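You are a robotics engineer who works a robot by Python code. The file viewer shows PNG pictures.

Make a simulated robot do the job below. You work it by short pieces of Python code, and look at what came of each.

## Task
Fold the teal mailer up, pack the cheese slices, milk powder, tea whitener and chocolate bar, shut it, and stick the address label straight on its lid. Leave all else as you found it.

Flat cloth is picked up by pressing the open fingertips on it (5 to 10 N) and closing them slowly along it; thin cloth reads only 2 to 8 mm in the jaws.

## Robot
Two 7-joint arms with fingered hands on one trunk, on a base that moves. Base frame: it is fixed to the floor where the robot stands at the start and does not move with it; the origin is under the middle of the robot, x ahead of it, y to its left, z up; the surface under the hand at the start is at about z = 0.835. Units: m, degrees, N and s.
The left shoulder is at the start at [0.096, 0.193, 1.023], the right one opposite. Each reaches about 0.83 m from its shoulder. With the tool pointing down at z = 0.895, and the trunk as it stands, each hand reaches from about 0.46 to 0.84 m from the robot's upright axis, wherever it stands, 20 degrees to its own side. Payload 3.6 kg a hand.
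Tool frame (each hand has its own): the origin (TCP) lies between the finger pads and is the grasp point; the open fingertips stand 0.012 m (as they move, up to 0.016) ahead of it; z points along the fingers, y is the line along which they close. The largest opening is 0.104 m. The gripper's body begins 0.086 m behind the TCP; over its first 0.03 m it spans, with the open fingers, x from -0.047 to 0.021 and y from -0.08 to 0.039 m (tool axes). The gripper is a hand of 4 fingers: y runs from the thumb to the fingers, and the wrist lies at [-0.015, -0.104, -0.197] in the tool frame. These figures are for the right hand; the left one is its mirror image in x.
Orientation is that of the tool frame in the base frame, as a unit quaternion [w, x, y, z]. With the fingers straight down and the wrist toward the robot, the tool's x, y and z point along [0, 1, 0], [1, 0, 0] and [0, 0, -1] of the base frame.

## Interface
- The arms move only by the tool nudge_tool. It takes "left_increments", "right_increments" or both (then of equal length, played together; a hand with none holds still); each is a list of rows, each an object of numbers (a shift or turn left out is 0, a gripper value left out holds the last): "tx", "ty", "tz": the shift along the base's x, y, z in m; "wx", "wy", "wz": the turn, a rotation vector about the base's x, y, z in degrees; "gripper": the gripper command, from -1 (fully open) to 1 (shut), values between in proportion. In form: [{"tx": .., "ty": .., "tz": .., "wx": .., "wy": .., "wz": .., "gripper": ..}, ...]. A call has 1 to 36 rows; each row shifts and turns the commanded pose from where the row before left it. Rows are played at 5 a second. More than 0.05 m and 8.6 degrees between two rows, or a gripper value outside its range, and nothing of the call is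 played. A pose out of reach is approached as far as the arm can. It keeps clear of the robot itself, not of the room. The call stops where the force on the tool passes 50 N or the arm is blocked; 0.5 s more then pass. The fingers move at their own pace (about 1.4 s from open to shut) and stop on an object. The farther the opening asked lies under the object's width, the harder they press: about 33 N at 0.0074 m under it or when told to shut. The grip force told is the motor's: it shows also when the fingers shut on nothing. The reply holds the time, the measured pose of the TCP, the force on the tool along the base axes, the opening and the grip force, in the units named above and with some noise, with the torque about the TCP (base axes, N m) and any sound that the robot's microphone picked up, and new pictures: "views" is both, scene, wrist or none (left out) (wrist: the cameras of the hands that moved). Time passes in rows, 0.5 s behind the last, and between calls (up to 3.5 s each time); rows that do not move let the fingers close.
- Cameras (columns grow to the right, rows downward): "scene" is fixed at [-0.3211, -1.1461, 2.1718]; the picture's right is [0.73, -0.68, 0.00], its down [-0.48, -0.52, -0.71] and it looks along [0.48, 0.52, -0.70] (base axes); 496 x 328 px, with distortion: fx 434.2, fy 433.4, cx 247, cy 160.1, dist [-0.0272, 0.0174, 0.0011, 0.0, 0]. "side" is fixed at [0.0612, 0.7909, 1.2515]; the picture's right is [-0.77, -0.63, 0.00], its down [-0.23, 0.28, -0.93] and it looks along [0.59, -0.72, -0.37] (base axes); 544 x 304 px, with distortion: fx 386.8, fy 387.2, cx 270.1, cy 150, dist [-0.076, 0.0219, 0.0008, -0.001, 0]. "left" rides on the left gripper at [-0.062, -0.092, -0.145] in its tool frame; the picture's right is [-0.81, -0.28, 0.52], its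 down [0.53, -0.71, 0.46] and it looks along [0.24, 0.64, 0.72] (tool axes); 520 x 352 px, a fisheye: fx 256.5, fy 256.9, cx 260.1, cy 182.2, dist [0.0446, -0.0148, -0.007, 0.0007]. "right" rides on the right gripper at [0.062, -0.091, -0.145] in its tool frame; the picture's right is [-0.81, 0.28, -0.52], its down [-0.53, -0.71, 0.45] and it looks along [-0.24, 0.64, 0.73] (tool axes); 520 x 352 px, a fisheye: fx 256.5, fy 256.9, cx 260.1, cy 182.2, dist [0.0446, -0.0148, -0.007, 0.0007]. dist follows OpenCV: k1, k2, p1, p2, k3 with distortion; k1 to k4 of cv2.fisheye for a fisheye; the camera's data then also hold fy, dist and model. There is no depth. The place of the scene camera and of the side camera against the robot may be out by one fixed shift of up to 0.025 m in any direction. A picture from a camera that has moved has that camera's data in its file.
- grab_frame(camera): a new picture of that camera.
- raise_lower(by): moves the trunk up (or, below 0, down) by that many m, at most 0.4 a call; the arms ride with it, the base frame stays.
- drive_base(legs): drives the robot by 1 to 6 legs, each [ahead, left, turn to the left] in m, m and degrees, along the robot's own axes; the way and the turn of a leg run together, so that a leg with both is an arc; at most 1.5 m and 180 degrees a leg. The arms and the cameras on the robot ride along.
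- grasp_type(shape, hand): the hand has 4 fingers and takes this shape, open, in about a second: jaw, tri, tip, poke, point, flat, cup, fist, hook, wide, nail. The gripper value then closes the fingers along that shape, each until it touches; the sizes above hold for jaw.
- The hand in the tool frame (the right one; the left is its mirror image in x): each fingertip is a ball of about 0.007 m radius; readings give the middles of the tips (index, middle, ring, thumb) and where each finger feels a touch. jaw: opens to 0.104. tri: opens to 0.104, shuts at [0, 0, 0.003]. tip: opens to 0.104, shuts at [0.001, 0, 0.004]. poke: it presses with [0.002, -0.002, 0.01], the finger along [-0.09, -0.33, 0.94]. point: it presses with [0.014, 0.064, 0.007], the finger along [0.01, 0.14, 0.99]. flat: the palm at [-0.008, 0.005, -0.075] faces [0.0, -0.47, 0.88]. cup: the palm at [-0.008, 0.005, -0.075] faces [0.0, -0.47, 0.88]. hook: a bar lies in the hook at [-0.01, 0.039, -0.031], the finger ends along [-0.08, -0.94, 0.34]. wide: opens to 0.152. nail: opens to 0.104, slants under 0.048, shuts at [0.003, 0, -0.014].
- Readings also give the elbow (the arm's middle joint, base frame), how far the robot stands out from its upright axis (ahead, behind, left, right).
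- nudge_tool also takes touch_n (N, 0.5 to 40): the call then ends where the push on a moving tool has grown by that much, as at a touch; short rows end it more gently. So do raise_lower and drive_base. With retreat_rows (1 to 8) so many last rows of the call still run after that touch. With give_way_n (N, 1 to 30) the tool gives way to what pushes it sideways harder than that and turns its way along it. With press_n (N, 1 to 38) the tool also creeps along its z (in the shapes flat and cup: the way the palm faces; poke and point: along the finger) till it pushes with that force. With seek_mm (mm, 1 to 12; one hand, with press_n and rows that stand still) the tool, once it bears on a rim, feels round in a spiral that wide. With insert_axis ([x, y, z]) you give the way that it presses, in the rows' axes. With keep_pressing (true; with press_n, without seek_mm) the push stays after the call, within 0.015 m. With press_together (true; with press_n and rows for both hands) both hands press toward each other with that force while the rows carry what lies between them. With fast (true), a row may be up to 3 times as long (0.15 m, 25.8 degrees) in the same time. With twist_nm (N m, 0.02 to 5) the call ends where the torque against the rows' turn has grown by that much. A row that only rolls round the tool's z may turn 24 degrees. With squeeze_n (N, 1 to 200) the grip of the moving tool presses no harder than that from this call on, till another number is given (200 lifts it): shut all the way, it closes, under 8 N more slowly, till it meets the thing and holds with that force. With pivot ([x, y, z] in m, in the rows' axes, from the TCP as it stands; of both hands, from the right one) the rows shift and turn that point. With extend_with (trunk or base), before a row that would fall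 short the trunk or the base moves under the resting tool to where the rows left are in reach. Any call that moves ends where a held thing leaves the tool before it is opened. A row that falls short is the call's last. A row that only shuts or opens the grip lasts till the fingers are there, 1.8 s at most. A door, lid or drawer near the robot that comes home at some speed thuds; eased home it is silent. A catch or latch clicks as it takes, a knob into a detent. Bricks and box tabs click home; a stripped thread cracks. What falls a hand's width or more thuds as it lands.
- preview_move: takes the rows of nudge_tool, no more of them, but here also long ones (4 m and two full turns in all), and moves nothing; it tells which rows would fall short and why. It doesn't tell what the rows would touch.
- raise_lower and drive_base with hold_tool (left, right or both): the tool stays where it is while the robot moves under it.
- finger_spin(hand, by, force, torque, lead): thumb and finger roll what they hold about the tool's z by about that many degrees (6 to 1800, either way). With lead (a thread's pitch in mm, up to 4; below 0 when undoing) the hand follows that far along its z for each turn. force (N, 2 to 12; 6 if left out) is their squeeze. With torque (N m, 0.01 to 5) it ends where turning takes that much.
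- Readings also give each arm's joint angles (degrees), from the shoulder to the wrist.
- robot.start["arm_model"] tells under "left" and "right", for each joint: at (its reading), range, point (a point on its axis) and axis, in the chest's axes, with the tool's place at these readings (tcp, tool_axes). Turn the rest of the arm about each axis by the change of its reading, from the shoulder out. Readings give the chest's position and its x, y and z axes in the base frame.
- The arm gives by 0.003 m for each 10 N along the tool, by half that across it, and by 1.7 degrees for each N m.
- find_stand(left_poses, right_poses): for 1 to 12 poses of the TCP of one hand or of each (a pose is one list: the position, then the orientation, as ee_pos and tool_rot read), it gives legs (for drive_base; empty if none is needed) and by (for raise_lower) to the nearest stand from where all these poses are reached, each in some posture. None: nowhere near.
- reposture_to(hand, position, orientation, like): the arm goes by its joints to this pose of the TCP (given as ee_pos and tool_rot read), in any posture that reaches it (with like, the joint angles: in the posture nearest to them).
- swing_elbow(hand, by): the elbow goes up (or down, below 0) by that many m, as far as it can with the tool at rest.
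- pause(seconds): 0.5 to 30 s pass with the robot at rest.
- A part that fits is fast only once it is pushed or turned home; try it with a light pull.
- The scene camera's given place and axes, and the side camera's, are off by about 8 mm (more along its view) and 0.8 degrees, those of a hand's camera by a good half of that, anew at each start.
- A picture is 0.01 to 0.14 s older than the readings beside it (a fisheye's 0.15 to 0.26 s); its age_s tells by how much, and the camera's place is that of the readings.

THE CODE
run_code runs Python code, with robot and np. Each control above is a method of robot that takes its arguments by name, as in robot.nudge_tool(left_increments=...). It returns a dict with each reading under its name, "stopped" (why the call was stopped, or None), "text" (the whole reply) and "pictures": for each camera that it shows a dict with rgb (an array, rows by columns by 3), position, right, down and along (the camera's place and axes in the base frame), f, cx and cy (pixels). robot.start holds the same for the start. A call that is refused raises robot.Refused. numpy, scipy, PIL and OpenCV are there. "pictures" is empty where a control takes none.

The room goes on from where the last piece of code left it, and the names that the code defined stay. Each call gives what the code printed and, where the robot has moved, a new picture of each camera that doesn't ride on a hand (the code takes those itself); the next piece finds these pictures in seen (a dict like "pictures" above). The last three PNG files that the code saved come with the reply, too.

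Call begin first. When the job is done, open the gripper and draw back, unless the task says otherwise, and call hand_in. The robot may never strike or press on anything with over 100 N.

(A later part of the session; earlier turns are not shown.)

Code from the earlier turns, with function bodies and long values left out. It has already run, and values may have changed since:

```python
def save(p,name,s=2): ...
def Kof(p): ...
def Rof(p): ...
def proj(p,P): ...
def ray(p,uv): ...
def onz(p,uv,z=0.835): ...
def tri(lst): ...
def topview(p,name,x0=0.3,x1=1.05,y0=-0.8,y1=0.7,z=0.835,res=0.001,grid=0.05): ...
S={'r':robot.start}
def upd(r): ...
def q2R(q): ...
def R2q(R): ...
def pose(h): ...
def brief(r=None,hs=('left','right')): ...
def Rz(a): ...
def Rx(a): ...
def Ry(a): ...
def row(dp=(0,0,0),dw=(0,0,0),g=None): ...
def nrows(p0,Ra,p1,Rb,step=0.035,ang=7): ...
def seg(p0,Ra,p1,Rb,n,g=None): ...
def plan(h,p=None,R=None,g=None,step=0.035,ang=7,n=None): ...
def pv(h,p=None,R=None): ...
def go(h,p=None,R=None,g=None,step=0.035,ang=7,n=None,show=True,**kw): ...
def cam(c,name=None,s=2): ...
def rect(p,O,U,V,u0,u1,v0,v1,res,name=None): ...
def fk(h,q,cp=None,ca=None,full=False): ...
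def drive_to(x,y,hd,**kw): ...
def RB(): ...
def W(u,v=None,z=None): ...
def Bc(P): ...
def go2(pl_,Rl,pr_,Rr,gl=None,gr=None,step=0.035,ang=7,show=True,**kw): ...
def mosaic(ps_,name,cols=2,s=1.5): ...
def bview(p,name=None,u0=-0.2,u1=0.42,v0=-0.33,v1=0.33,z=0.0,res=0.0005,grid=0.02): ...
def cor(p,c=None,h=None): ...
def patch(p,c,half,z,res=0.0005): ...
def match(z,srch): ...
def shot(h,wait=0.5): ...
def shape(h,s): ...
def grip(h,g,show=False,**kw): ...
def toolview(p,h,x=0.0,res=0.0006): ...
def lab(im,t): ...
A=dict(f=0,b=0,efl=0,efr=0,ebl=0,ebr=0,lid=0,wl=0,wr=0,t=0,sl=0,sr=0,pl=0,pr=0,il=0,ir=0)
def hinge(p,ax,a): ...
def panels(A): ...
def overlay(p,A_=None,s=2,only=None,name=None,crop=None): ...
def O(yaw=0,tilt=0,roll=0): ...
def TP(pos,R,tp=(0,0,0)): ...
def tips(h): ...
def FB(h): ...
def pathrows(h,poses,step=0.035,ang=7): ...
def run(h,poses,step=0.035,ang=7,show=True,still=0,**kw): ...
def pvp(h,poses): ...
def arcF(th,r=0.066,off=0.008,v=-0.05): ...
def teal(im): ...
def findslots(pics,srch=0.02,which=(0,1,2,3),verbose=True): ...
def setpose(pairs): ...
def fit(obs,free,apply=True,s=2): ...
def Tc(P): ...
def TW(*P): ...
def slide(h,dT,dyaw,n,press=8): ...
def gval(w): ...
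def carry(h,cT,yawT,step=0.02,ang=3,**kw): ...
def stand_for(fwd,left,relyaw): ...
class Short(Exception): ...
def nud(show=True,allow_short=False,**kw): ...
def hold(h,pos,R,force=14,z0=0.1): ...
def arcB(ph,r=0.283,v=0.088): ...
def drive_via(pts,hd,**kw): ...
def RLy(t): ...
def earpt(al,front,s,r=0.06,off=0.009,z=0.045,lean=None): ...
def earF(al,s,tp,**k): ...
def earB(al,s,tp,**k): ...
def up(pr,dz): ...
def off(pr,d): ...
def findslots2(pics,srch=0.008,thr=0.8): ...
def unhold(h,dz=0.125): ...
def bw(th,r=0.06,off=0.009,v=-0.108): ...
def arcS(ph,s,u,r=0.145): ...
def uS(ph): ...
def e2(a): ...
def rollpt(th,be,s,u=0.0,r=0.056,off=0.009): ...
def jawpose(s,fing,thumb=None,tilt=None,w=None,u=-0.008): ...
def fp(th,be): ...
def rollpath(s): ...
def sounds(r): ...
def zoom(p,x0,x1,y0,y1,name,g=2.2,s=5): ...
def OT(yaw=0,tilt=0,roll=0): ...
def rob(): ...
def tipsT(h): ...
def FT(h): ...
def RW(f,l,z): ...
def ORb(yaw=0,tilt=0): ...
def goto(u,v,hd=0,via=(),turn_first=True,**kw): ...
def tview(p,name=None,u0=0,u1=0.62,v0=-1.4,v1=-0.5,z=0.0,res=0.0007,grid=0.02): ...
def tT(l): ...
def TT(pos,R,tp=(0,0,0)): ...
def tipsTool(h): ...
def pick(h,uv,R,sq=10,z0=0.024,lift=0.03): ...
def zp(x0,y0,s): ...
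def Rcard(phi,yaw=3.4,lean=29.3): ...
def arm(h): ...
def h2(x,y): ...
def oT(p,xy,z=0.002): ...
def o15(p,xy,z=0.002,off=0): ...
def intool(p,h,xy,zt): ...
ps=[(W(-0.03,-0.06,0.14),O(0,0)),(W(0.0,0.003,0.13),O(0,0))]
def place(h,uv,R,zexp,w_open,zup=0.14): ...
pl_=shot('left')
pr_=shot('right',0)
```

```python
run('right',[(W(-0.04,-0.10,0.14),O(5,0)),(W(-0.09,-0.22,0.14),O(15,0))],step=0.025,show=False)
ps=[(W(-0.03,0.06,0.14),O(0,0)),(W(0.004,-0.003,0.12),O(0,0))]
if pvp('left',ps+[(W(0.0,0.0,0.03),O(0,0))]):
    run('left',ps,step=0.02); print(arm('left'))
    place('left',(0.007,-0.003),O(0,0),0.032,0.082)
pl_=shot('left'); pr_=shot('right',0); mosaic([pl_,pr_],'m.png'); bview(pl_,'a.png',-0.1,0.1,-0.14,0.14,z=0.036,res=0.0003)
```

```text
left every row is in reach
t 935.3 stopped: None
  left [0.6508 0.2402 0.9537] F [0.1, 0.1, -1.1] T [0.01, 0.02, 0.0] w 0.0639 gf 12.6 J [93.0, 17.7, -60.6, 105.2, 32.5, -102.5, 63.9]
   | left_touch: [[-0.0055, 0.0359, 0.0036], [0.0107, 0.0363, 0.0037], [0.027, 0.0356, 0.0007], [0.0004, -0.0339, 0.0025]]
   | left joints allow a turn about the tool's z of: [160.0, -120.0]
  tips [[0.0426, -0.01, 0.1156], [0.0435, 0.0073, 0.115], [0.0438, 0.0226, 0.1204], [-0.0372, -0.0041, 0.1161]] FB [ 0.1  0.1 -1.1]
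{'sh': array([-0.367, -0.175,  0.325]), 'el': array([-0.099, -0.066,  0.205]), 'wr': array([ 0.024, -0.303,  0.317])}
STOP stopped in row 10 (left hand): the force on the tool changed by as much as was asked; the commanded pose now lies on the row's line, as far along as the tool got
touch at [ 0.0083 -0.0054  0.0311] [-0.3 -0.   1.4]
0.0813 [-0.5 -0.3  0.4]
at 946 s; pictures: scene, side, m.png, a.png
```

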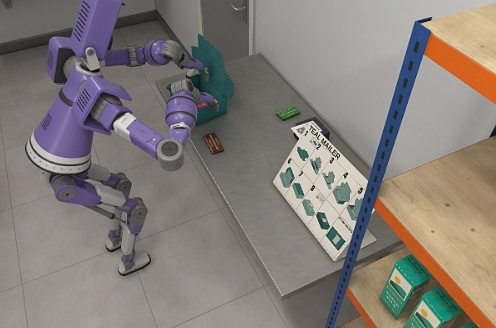

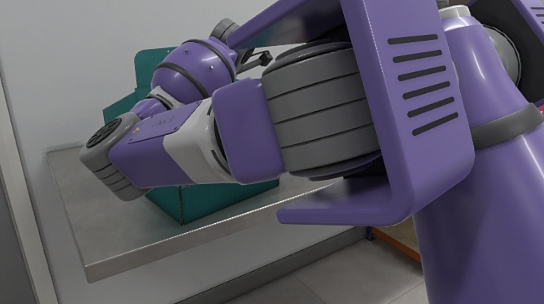

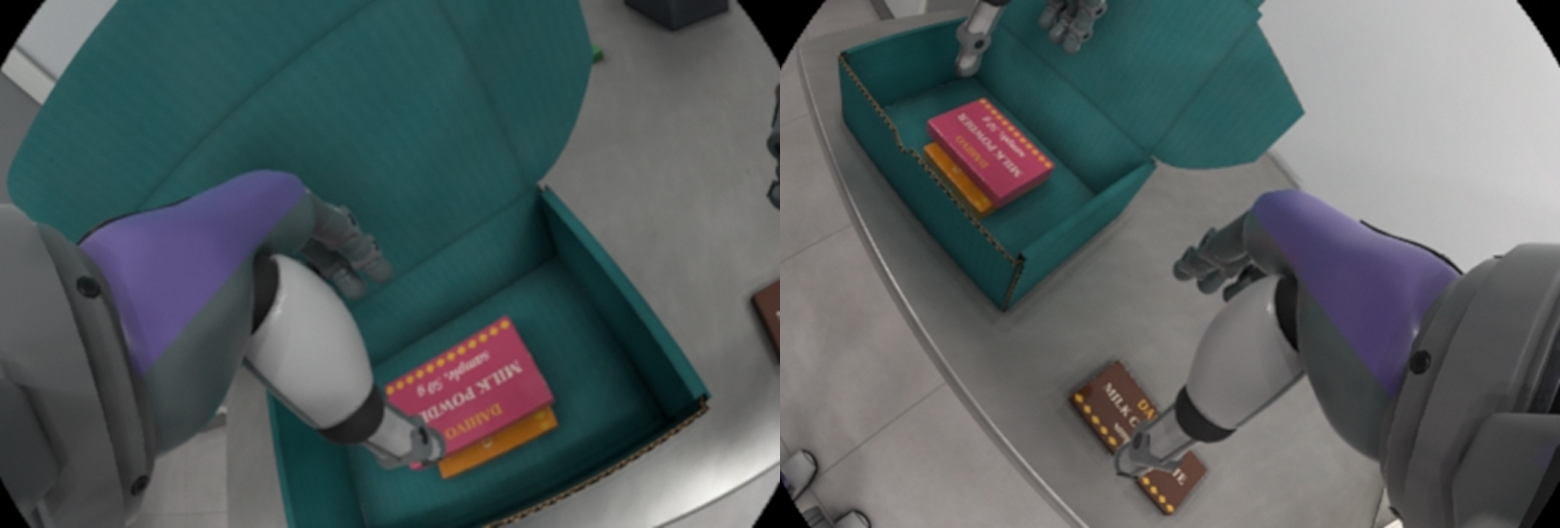

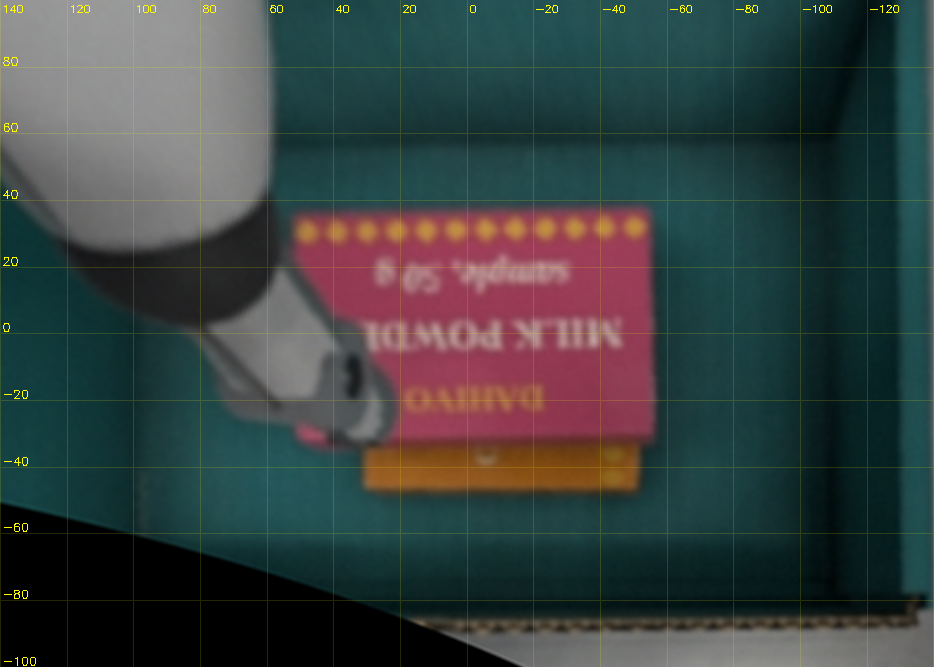

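```python
run('left',[(W(-0.06,0.08,0.15),O(0,0),-1),(W(-0.13,0.22,0.16),O(0,0))],step=0.025,show=False)
print(arm('left'))
run('right',[(W(-0.08,-0.27,0.15),O(10,0))],step=0.025,show=False)
goto(-0.41,-0.53,7.8)
print(Tc(pose('left')[0]),Tc(pose('right')[0]))
ps=[(TW(0.15,-0.68,0.13),OT(40,0,-5))]
if pvp('right',ps): run('right',ps); print(arm('right'))
goto(-0.41,-0.53,28,hold_tool='right')
print(Tc(pose('left')[0]),Tc(pose('right')[0]),arm('right'))
```

```text
{'sh': array([-0.366, -0.175,  0.323]), 'el': array([-0.3  ,  0.129,  0.284]), 'wr': array([-0.138, -0.1  ,  0.358])}
[0.0652, 0.1787, -9.1] None box coords [-0.5654 -0.1578  0.0004]
rob [-0.4132 -0.5325  7.85  ] [0.542, 0.261, 0.553, 0.564]
[-0.0339 -0.2585  0.1612] [ 0.0821 -0.7376  0.1502]
right every row is in reach
t 954.3 stopped: None
  right [ 0.5613 -0.1271  0.963 ] F [-0.8, -0.4, 0.4] T [0.0, -0.01, 0.01] w 0.0949 gf 0.1 J [82.3, 56.7, -42.0, 111.8, 65.4, -76.1, 9.8]
   | right joints allow a turn about the tool's z of: [170.0, -170.0]
  tips [[0.0156, -0.3481, 0.124], [0.0264, -0.3606, 0.1253], [0.0349, -0.3756, 0.1295], [-0.0748, -0.4107, 0.1262]] FB [-0.7 -0.5  0.4]
{'sh': array([-0.316, -0.716,  0.322]), 'el': array([-0.12 , -0.942,  0.227]), 'wr': array([ 0.068, -0.745,  0.326])}
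[0.0726, 0.1818, 11.0] None box coords [-0.5586 -0.1535  0.0004]
rob [-0.407  -0.5274 27.95  ] [0.501, 0.261, 0.553, 0.567]
[-0.1485 -0.1409  0.1608] [ 0.1506 -0.6813  0.1292] {'sh': array([-0.255, -0.666,  0.322]), 'el': array([-0.132, -0.946,  0.388]), 'wr': array([ 0.068, -0.745,  0.327])}
at 959 s; pictures: scene, side
```

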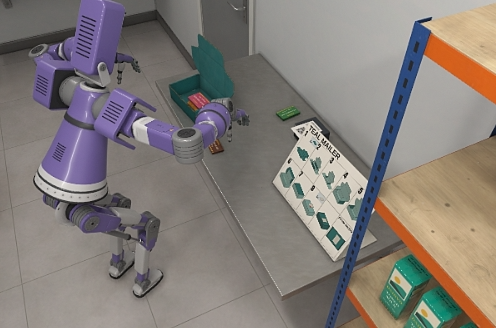

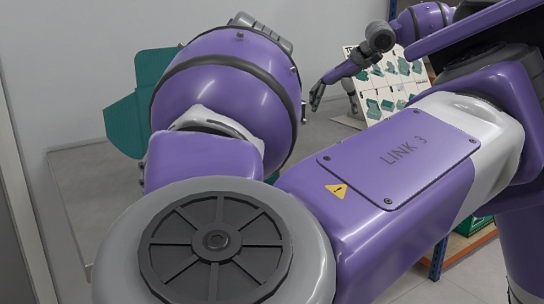

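```python
Rg=OT(96.5,0,-10)
ps=[(TW(0.30,-0.60,0.11),OT(80,0,-10))]
if pvp('right',ps): run('right',ps,step=0.025); print(arm('right'))
goto(-0.278,-0.527,28); print(arm('right'),Tc(pose('right')[0]),Tc(pose('left')[0]))
PG=(0.477,-0.552)
ps=[(TW(PG[0],PG[1],0.05),Rg,gval(0.082))]
if pvp('right',ps+[(TW(PG[0],PG[1],0.012),Rg)]): run('right',ps,step=0.02); print(arm('right'),tipsT('right'))
pr_=shot('right'); save(pr_,'a.png'); tview(pr_,'b.png',0.38,0.6,-0.66,-0.44,z=0.014,res=0.0003)
```

```text
right every row is in reach
t 963.3 stopped: None
  right [ 0.7269 -0.0923  0.9456] F [-0.1, 1.6, 0.8] T [-0.03, -0.02, 0.0] w 0.0949 gf 0.1 J [84.4, 57.8, -35.3, 71.9, 87.8, -75.6, -53.2]
   | right joints allow a turn about the tool's z of: [210.0, -50.0]
  tips [[0.1425, -0.2678, 0.1064], [0.1587, -0.2703, 0.1091], [0.1745, -0.2762, 0.1146], [0.1138, -0.374, 0.1086]] FB [-0.4  1.6  0.8]
{'sh': array([-0.255, -0.666,  0.322]), 'el': array([ 0.007, -0.815,  0.239]), 'wr': array([ 0.263, -0.699,  0.307])}
[0.1918, 0.1436, 10.8] None box coords [-0.4348 -0.1724  0.0004]
rob [-0.2819 -0.5292 27.75  ] [0.664, 0.261, 0.553, 0.548]
{'sh': array([-0.128, -0.667,  0.323]), 'el': array([ 0.135, -0.816,  0.239]), 'wr': array([ 0.39 , -0.699,  0.309])} [ 0.4266 -0.5994  0.1107] [-0.0215 -0.1417  0.1607]
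right right hand would fall short: row 2 (row 2: the arm is stretched; short by 0.024 m and 0.0 degrees; the last pose is in reach with the trunk moved by -0.05 m; with extend_with the robot looks for a place from which the rows are in reach)
at 967 s; pictures: scene, side, a.png, b.png
```

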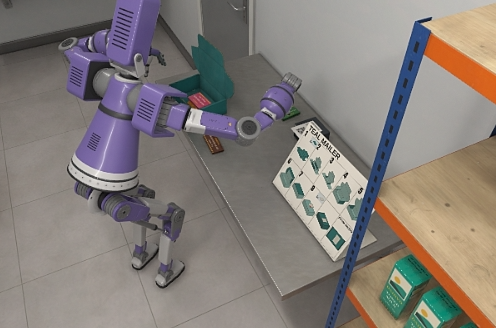

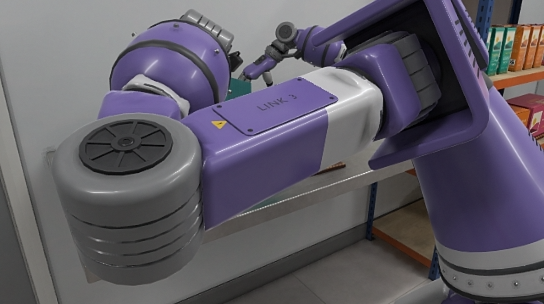

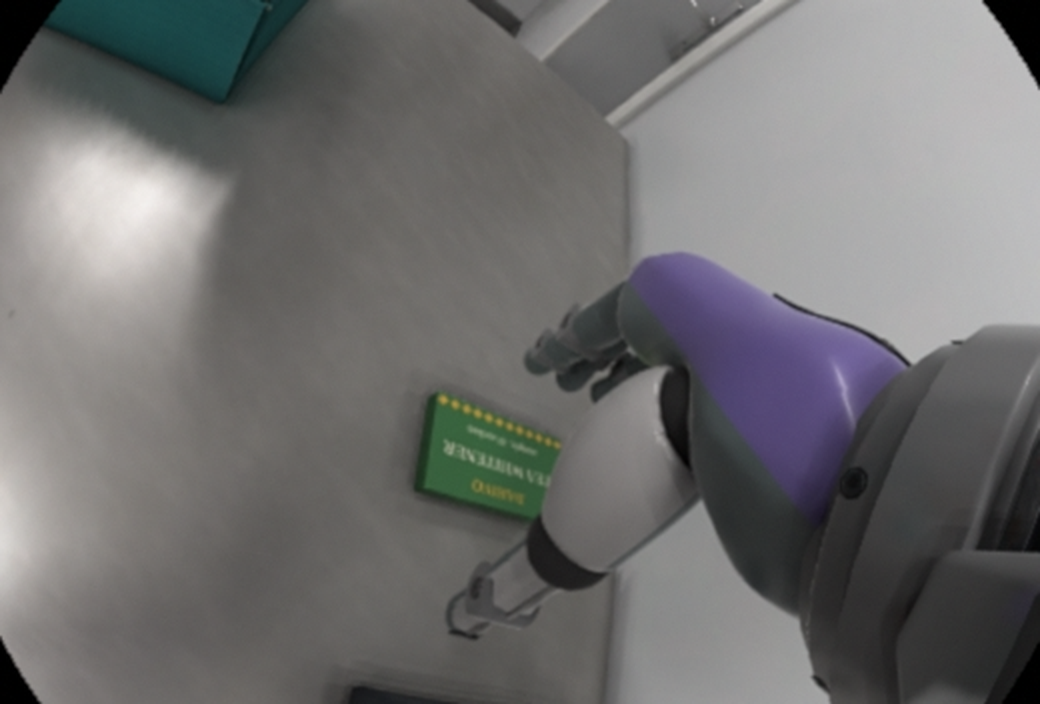

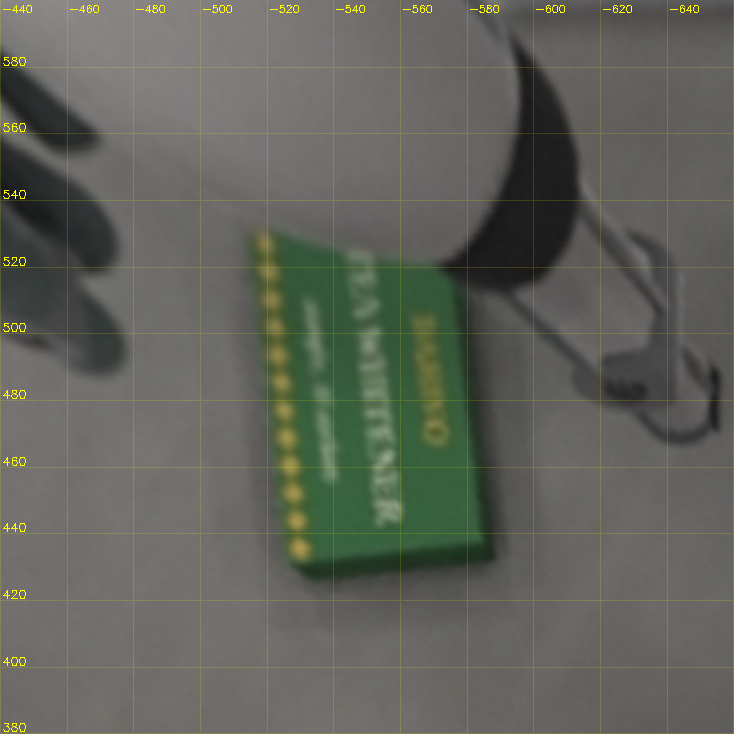

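```python
r=upd(robot.raise_lower(by=-0.07,hold_tool='both')); print(r['stopped'],arm('right'),arm('left'))
PG=(0.477,-0.551)
ps=[(TW(PG[0],PG[1],0.05),Rg,gval(0.082))]
if pvp('right',ps+[(TW(PG[0],PG[1],0.011),Rg)]):
    run('right',ps,step=0.02); print(arm('right'),tipsT('right'))
    pick('right',PG,Rg,sq=12,z0=0.028,lift=0.04)
pr_=shot('right'); save(pr_,'a.png')
```

```text
None {'sh': array([-0.12 , -0.661,  0.259]), 'el': array([ 0.147, -0.812,  0.197]), 'wr': array([ 0.388, -0.699,  0.31 ])} {'sh': array([-0.301, -0.32 ,  0.259]), 'el': array([-0.322, -0.009,  0.233]), 'wr': array([-0.122, -0.176,  0.36 ])}
right every row is in reach
t 972.0 stopped: None
  right [ 0.9099 -0.0982  0.8843] F [0.9, -0.4, -0.1] T [0.02, 0.03, -0.03] w 0.084 gf 0.1 J [106.2, 39.6, -38.4, 37.4, 83.8, -86.6, -81.9]
   | right joints allow a turn about the tool's z of: [190.0, 0.0]
  tips [[0.3084, -0.2459, 0.0435], [0.3245, -0.2506, 0.0476], [0.3418, -0.2494, 0.0538], [0.3122, -0.3448, 0.0468]] FB [ 1.  -0.3 -0.1]
{'sh': array([-0.12 , -0.661,  0.259]), 'el': array([ 0.185, -0.708,  0.208]), 'wr': array([ 0.467, -0.655,  0.249])} [[ 0.4645 -0.5008  0.0435]
 [ 0.4811 -0.5032  0.0476]
 [ 0.498  -0.4997  0.0538]
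 [ 0.4817 -0.5983  0.0468]]
STOP stopped in row 10 (right hand): the force on the tool changed by as much as was asked; the commanded pose now lies on the row's line, as far along as the tool got
touch stopped in row 10 (right hand): the force on the tool changed by as much as was asked; the commanded pose now lies on the row's line, as far along as the tool got [ 0.4776 -0.5514  0.0119] [0.0076 0.0099 0.0167 0.0088] [ 0.1 -0.6 -0.4] [[0.0103, 0.0518, 0.0108], None, None, None]
w 0.0556 gf 12.1 [1.2 0.6 0.7] [[0.4680472241989336, -0.5177292824600118, 0.00893051958957458], [0.48410042969197215, -0.5148709426457028, 0.012212970945529865], [0.5006734734882388, -0.5153762237079341, 0.018669665949568533], [0.48060527780770734, -0.5872489320369705, 0.012069565982357753]]
t 980.5 stopped: None
  right [ 0.9107 -0.0973  0.8879] F [0.3, 0.0, -0.1] T [-0.05, -0.01, 0.01] w 0.0531 gf 11.8 J [106.3, 39.4, -37.0, 37.2, 83.0, -87.1, -82.2]
   | right_touch: [[0.0056, 0.0277, 0.0047], [-0.0111, 0.0276, 0.0047], [-0.0259, 0.0278, 0.0055], [-0.0005, -0.0318, 0.0031]]
   | right joints allow a turn about the tool's z of: [190.0, 0.0]
at 982 s; pictures: scene, side, a.png
```

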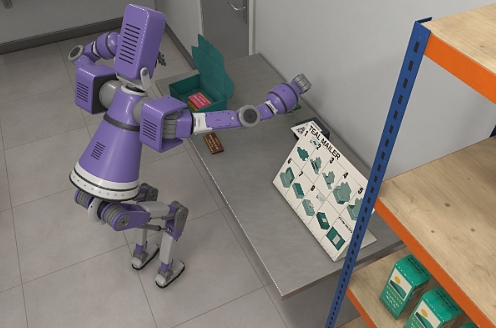

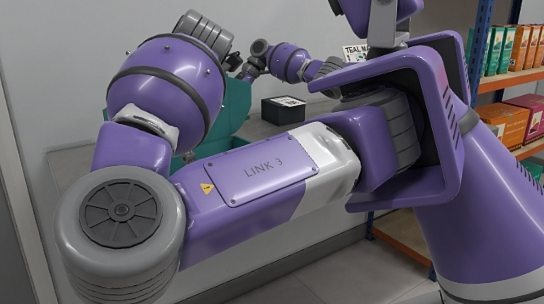

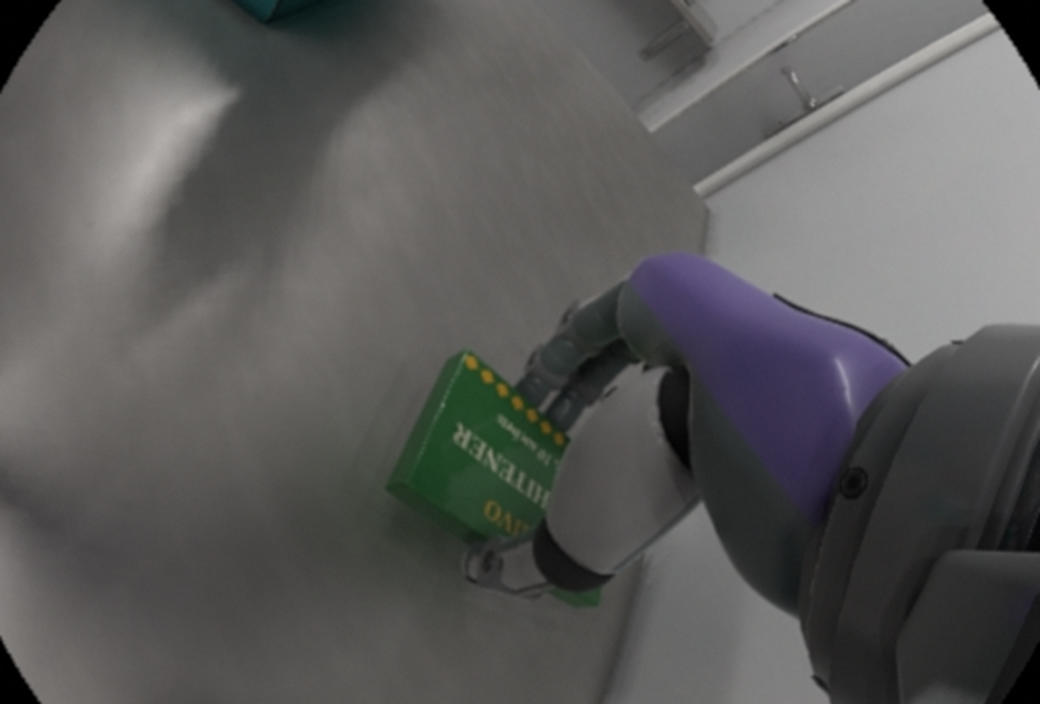

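```python
run('right',[(TW(0.42,-0.585,0.10),OT(80,0,-10))],step=0.02,ang=4,show=False)
r=upd(robot.raise_lower(by=0.07,hold_tool='both')); print(r['stopped'])
goto(-0.41,-0.527,28)
run('right',[(TW(0.16,-0.68,0.13),OT(25,0,-10))],step=0.02,ang=5,show=False)
goto(-0.41,-0.527,7.8,hold_tool='right')
run('right',[(TW(0.06,-0.72,0.14),OT(12,0,-10))],step=0.02,ang=5,show=False)
print(Tc(pose('left')[0]),Tc(pose('right')[0]),S['right_grip_width'])
goto(-0.41,-0.372,7.8)
print(Bc(pose('left')[0]),Bc(pose('right')[0]))
pl_=shot('left'); pr_=shot('right',0)
overlay(pl_,A,name='a.png'); overlay(pr_,A,name='b.png')
```

```text
None
[0.07, 0.1823, 11.0] None box coords [-0.5612 -0.1535  0.0004]
rob [-0.4096 -0.5277 27.95  ] [0.655, 0.26, 0.553, 0.538]
[0.0766, 0.185, -9.3] None box coords [-0.5551 -0.1497  0.0004]
rob [-0.4041 -0.5232  7.65  ] [0.605, 0.26, 0.553, 0.506]
[-0.0251 -0.2501  0.1597] [ 0.0604 -0.7193  0.1415] 0.0526
[0.1141, 0.3272, -9.3] None box coords [-0.5406 -0.0034  0.0004]
rob [-0.4097 -0.3762  7.65  ] [0.501, 0.26, 0.553, 0.545]
[-0.1274  0.22    0.16  ] [-0.1077 -0.2579  0.1417]
at 1003 s; pictures: scene, side, a.png, b.png
```

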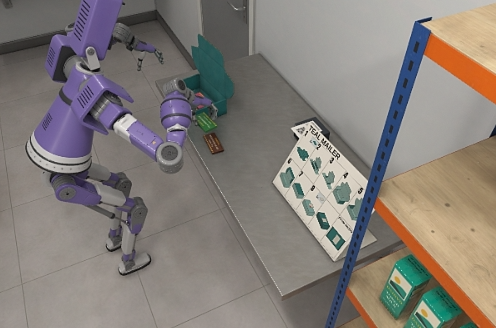

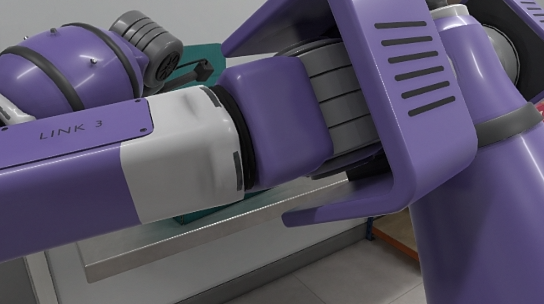

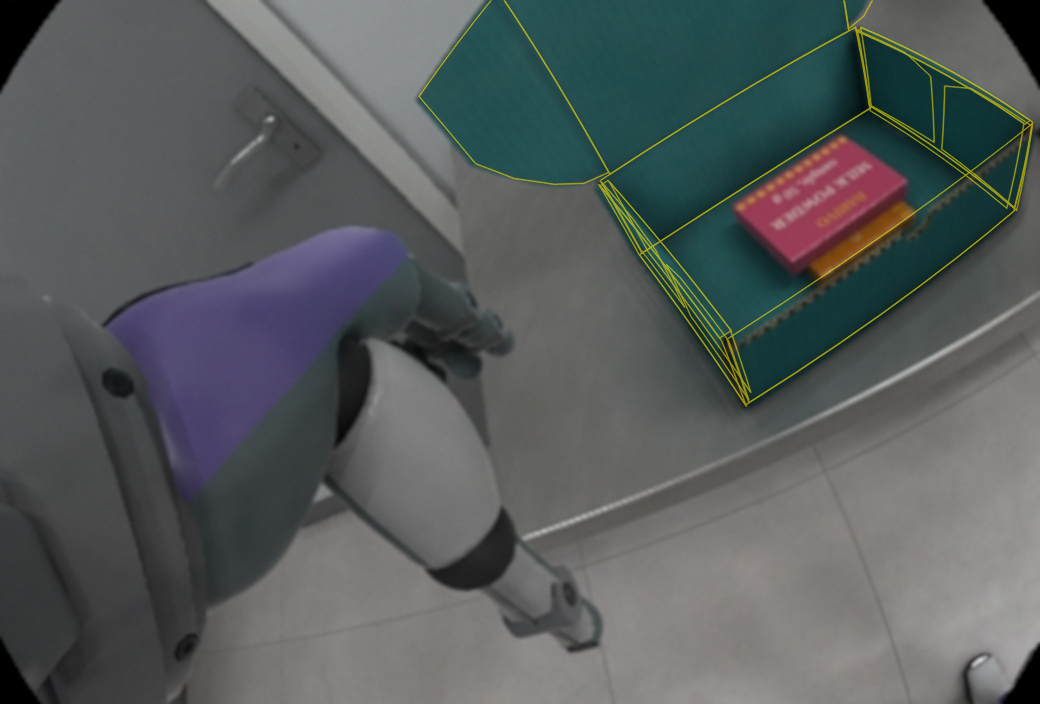

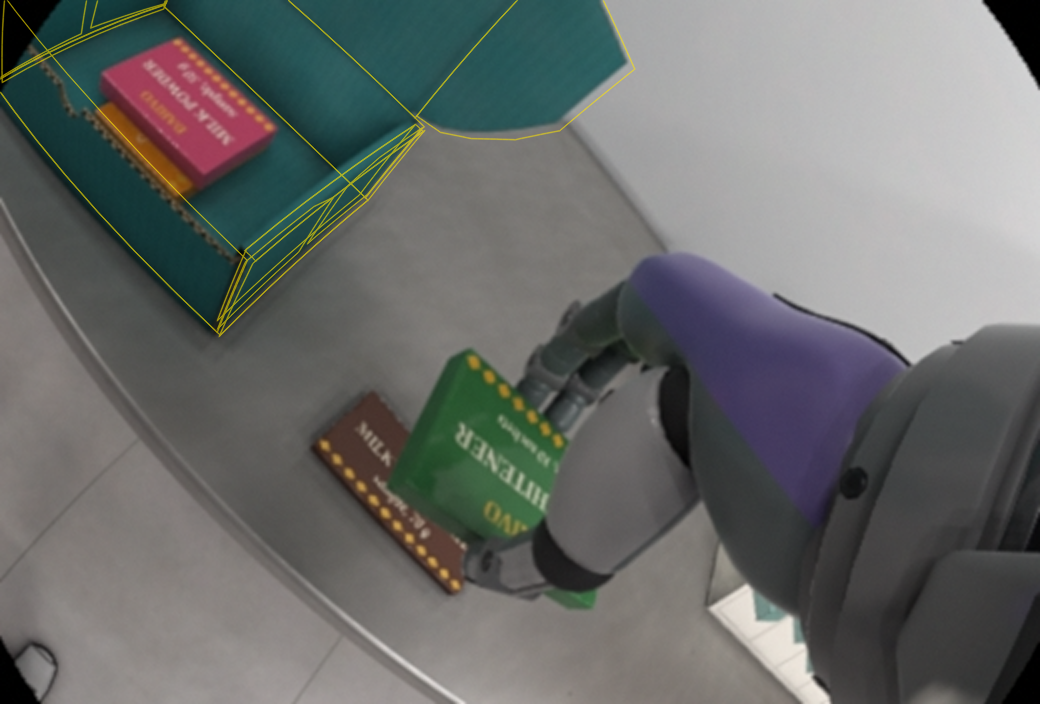

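```python
Rg2=O(0,0,-8)
ps=[(W(-0.03,-0.06,0.14),Rg2),(W(0.005,0.004,0.12),Rg2)]
if pvp('right',ps+[(W(0.0,0.0,0.04),Rg2)]):
    run('right',ps,step=0.02,show=False)
    place('right',(0.007,0.004),Rg2,0.05,0.075)
pl_=shot('left'); pr_=shot('right',0); mosaic([pl_,pr_],'m.png'); bview(pr_,'a.png',-0.1,0.1,-0.14,0.14,z=0.05,res=0.0003)
run('right',[(W(-0.04,-0.15,0.14),O(0,0)),(TW(0.085,-0.62,0.10),OT(-5,0),gval(0.072))],step=0.025,show=False)
pr_=shot('right'); tview(pr_,'b.png',0.0,0.18,-0.70,-0.48,z=0.01,res=0.0003)
```

```text
right every row is in reach
STOP stopped in row 9 (right hand): the force on the tool changed by as much as was asked; the commanded pose now lies on the row's line, as far along as the tool got
touch at [0.0066 0.0052 0.0532] [0.3 1.  0.8]
0.0746 [-1.1 -0.5  1.1]
at 1026 s; pictures: scene, side, m.png, a.png, b.png
```

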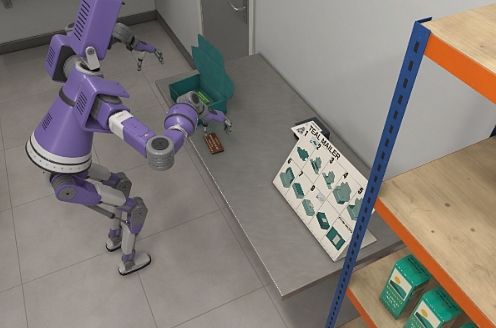

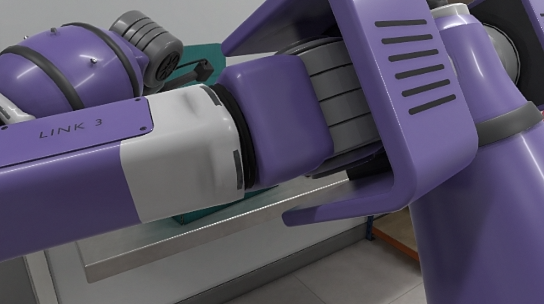

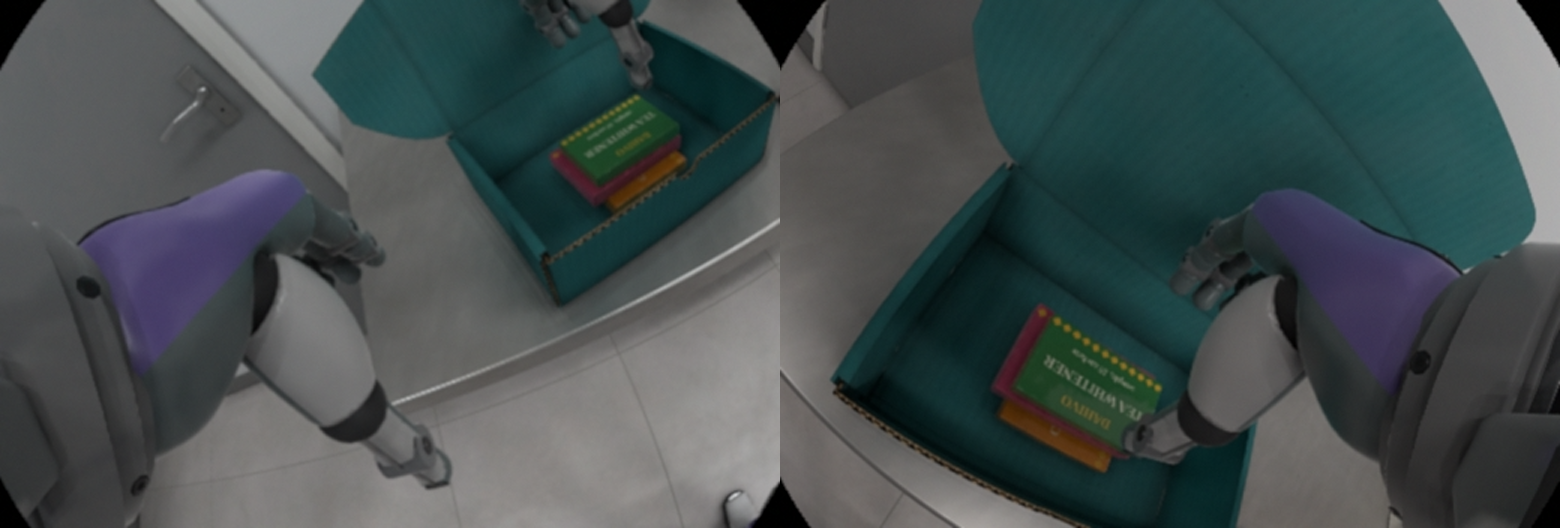

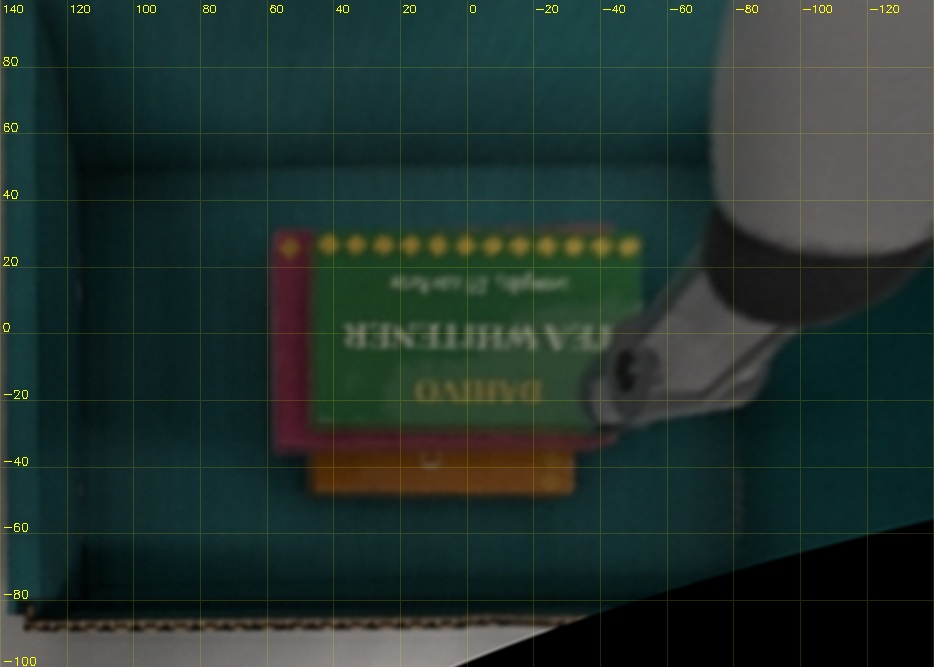

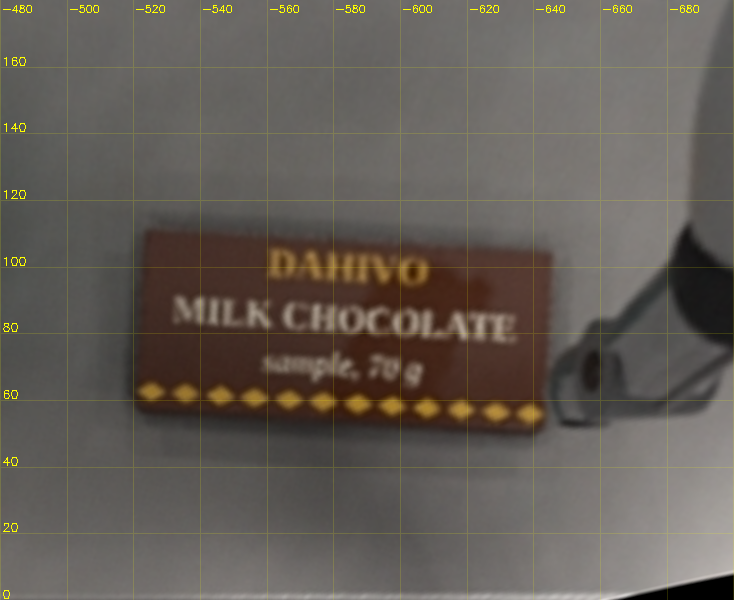

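```python
Rc2=OT(-3.3,0)
if pick('right',(0.083,-0.579),Rc2,sq=10,z0=0.026,lift=0.04):
    ps=[(TW(0.085,-0.56,0.13),Rc2),(W(-0.02,-0.08,0.14),O(0,0)),(W(0.005,0.003,0.12),O(0,0))]
    run('right',ps,step=0.02,show=False); print(S['right_grip_width'])
    place('right',(0.006,0.002),O(0,0),0.064,0.068)
pl_=shot('left'); pr_=shot('right',0); mosaic([pl_,pr_],'m.png'); bview(pr_,'a.png',-0.1,0.1,-0.14,0.14,z=0.063,res=0.0003)
```

```text
STOP stopped in row 10 (right hand): the force on the tool changed by as much as was asked; the commanded pose now lies on the row's line, as far along as the tool got
touch stopped in row 10 (right hand): the force on the tool changed by as much as was asked; the commanded pose now lies on the row's line, as far along as the tool got [ 0.0829 -0.5805  0.0128] [0.0085 0.0088 0.0127 0.0104] [ 0.9 -0.1  0.9] [None, [-0.0066, 0.0432, 0.0113], None, None]
w 0.0483 gf 10.5 [-0.2  0.3  0.2] [[0.11338778299977603, -0.5752003459995968, 0.00903797322377786], [0.11324658086145376, -0.5922246390112135, 0.008806652211430841], [0.11098947205139457, -0.609303891326023, 0.012571569233972622], [0.04840338556516004, -0.5762269045468016, 0.008918526126537428]]
t 1036.6 stopped: None
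  right [ 0.5255 -0.0118  0.8893] F [0.4, -0.4, -0.8] T [-0.03, -0.02, -0.02] w 0.0474 gf 10.2 J [81.5, 73.8, -65.4, 130.9, 40.0, -74.5, 72.1]
   | right_touch: [[0.0063, 0.0252, 0.0035], [-0.0115, 0.0249, 0.0054], [-0.0271, 0.0244, 0.004], [-0.0002, -0.0301, 0.003]]
   | right joints allow a turn about the tool's z of: [100.0, -230.0]
0.0473
STOP stopped in row 8 (right hand): the force on the tool changed by as much as was asked; the commanded pose now lies on the row's line, as far along as the tool got
touch at [0.006  0.0021 0.0684] [-1.2  0.   1.7]
0.0681 [0.  1.  0.1]
at 1051 s; pictures: scene, side, m.png, a.png
```

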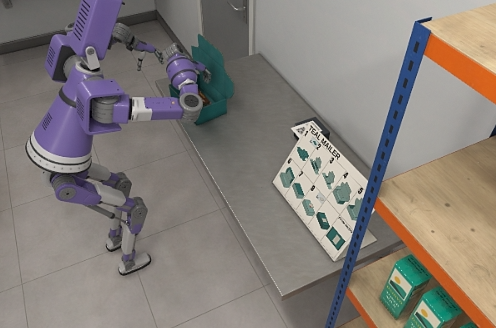

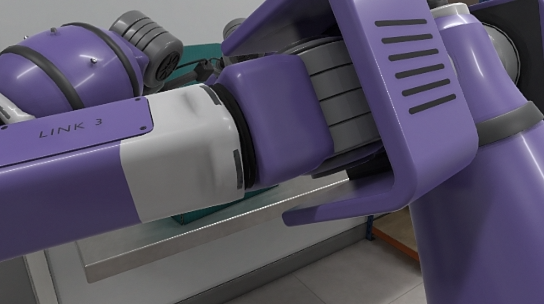

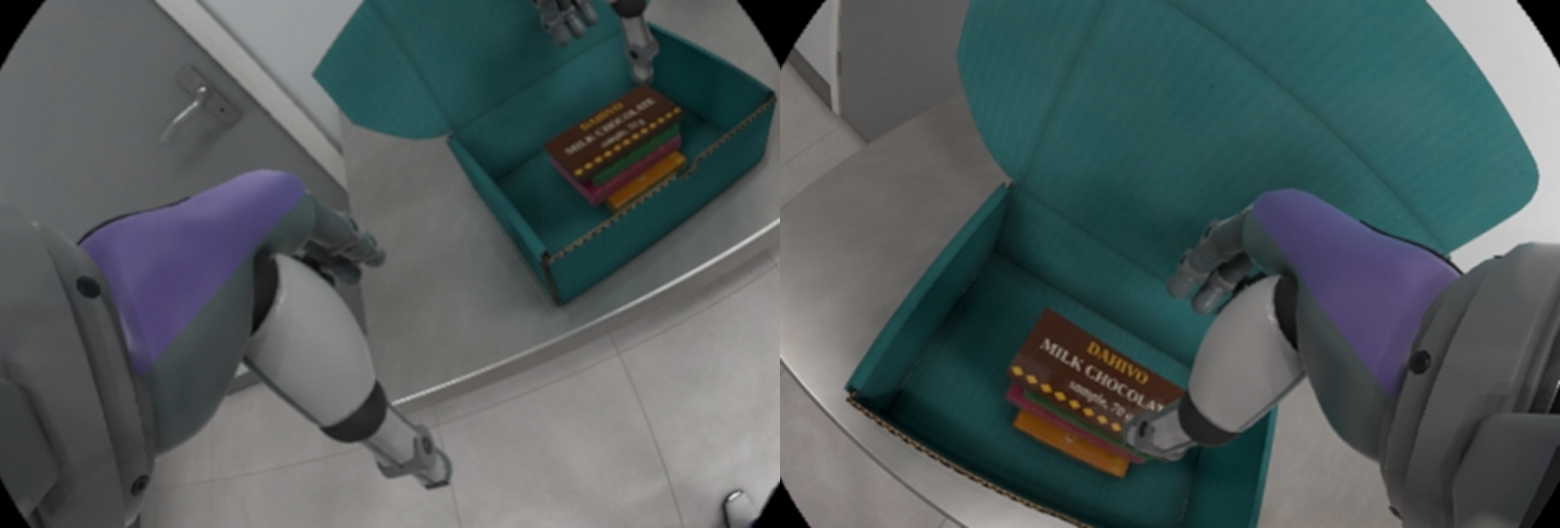

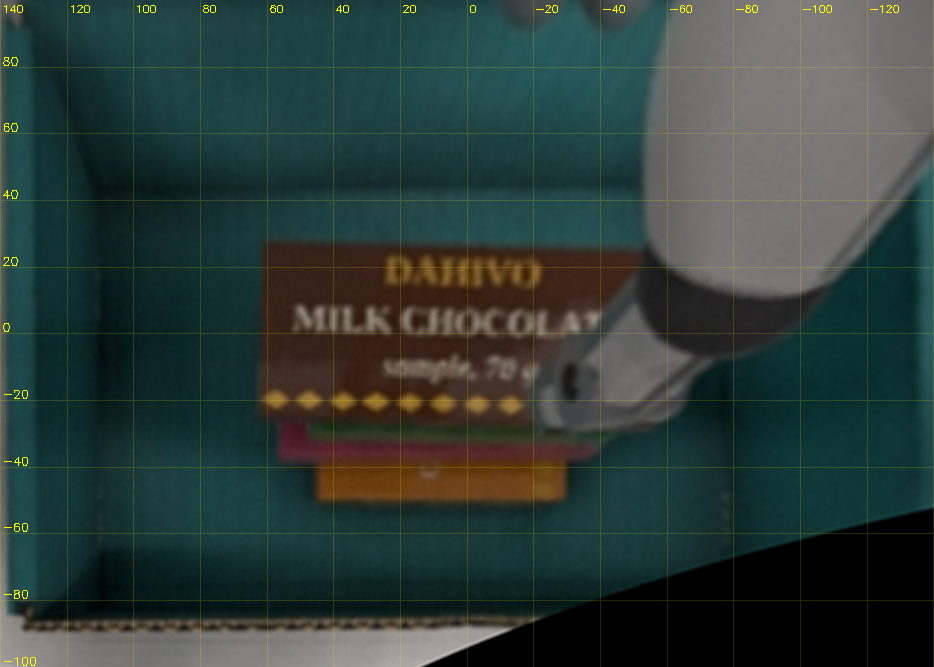

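```python
run('right',[(W(-0.04,-0.08,0.15),O(0,10),-1),(W(-0.03,-0.19,0.21),O(10,45))],step=0.025,show=False)
run('left',[(W(-0.03,0.19,0.21),O(-10,45))],step=0.025,show=False)
print(arm('left'),arm('right'))
pl_=shot('left'); pr_=shot('right',0)
overlay(pl_,A,name='a.png'); overlay(pr_,A,name='b.png')
```

```text
t 1056.8 stopped: None
  left [0.5668 0.4787 0.998 ] F [-0.2, 0.5, 0.2] T [0.01, 0.0, 0.0] w 0.0977 gf 0.0 J [87.3, 72.8, -48.1, 143.8, 57.7, -86.9, 64.2]
   | left hand out of reach, approached as far as the arm can: row 1 (row 1: joint 4 at its end (1 is at the shoulder); short by 0.006 m and 4.0 degrees)
   | left joints allow a turn about the tool's z of: [240.0, 0.0]
Traceback (most recent call last):
  File "code115", line 2, in <module>
    run('left',[(W(-0.03,0.19,0.21),O(-10,45))],step=0.025,show=False)
    ~~~^^^^^^^^^^^^^^^^^^^^^^^^^^^^^^^^^^^^^^^^^^^^^^^^^^^^^^^^^^^^^^^
  File "code17", line 46, in run
    r=nud(show=False,**{h+'_increments':rows[:36]},**kw); rows=rows[36:]
  File "code31", line 7, in nud
    if bad and not allow_short: raise Short()
                                ^^^^^^^^^^^^^
Short
at 1057 s; pictures: scene, side
```

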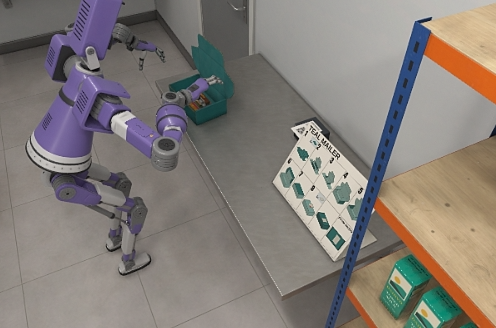

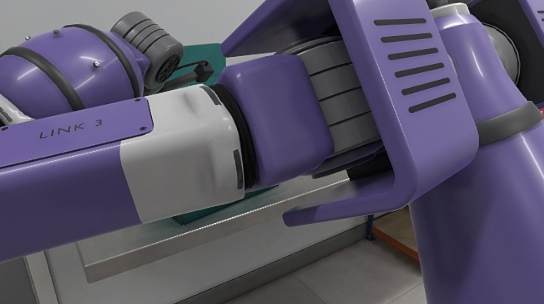

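```python
run('left',[(W(-0.06,0.22,0.17),O(-5,5)),(W(-0.02,0.20,0.21),O(-10,40))],step=0.025,show=False)
print(arm('left'),arm('right'))
pl_=shot('left'); pr_=shot('right',0)
overlay(pl_,A,name='a.png'); overlay(pr_,A,name='b.png')
```

```text
{'sh': array([-0.367, -0.174,  0.326]), 'el': array([-0.325,  0.13 ,  0.263]), 'wr': array([-0.129, -0.081,  0.294])} {'sh': array([-0.315, -0.556,  0.326]), 'el': array([-0.188, -0.838,  0.278]), 'wr': array([-0.078, -0.57 ,  0.275])}
at 1063 s; pictures: scene, side, a.png, b.png
```

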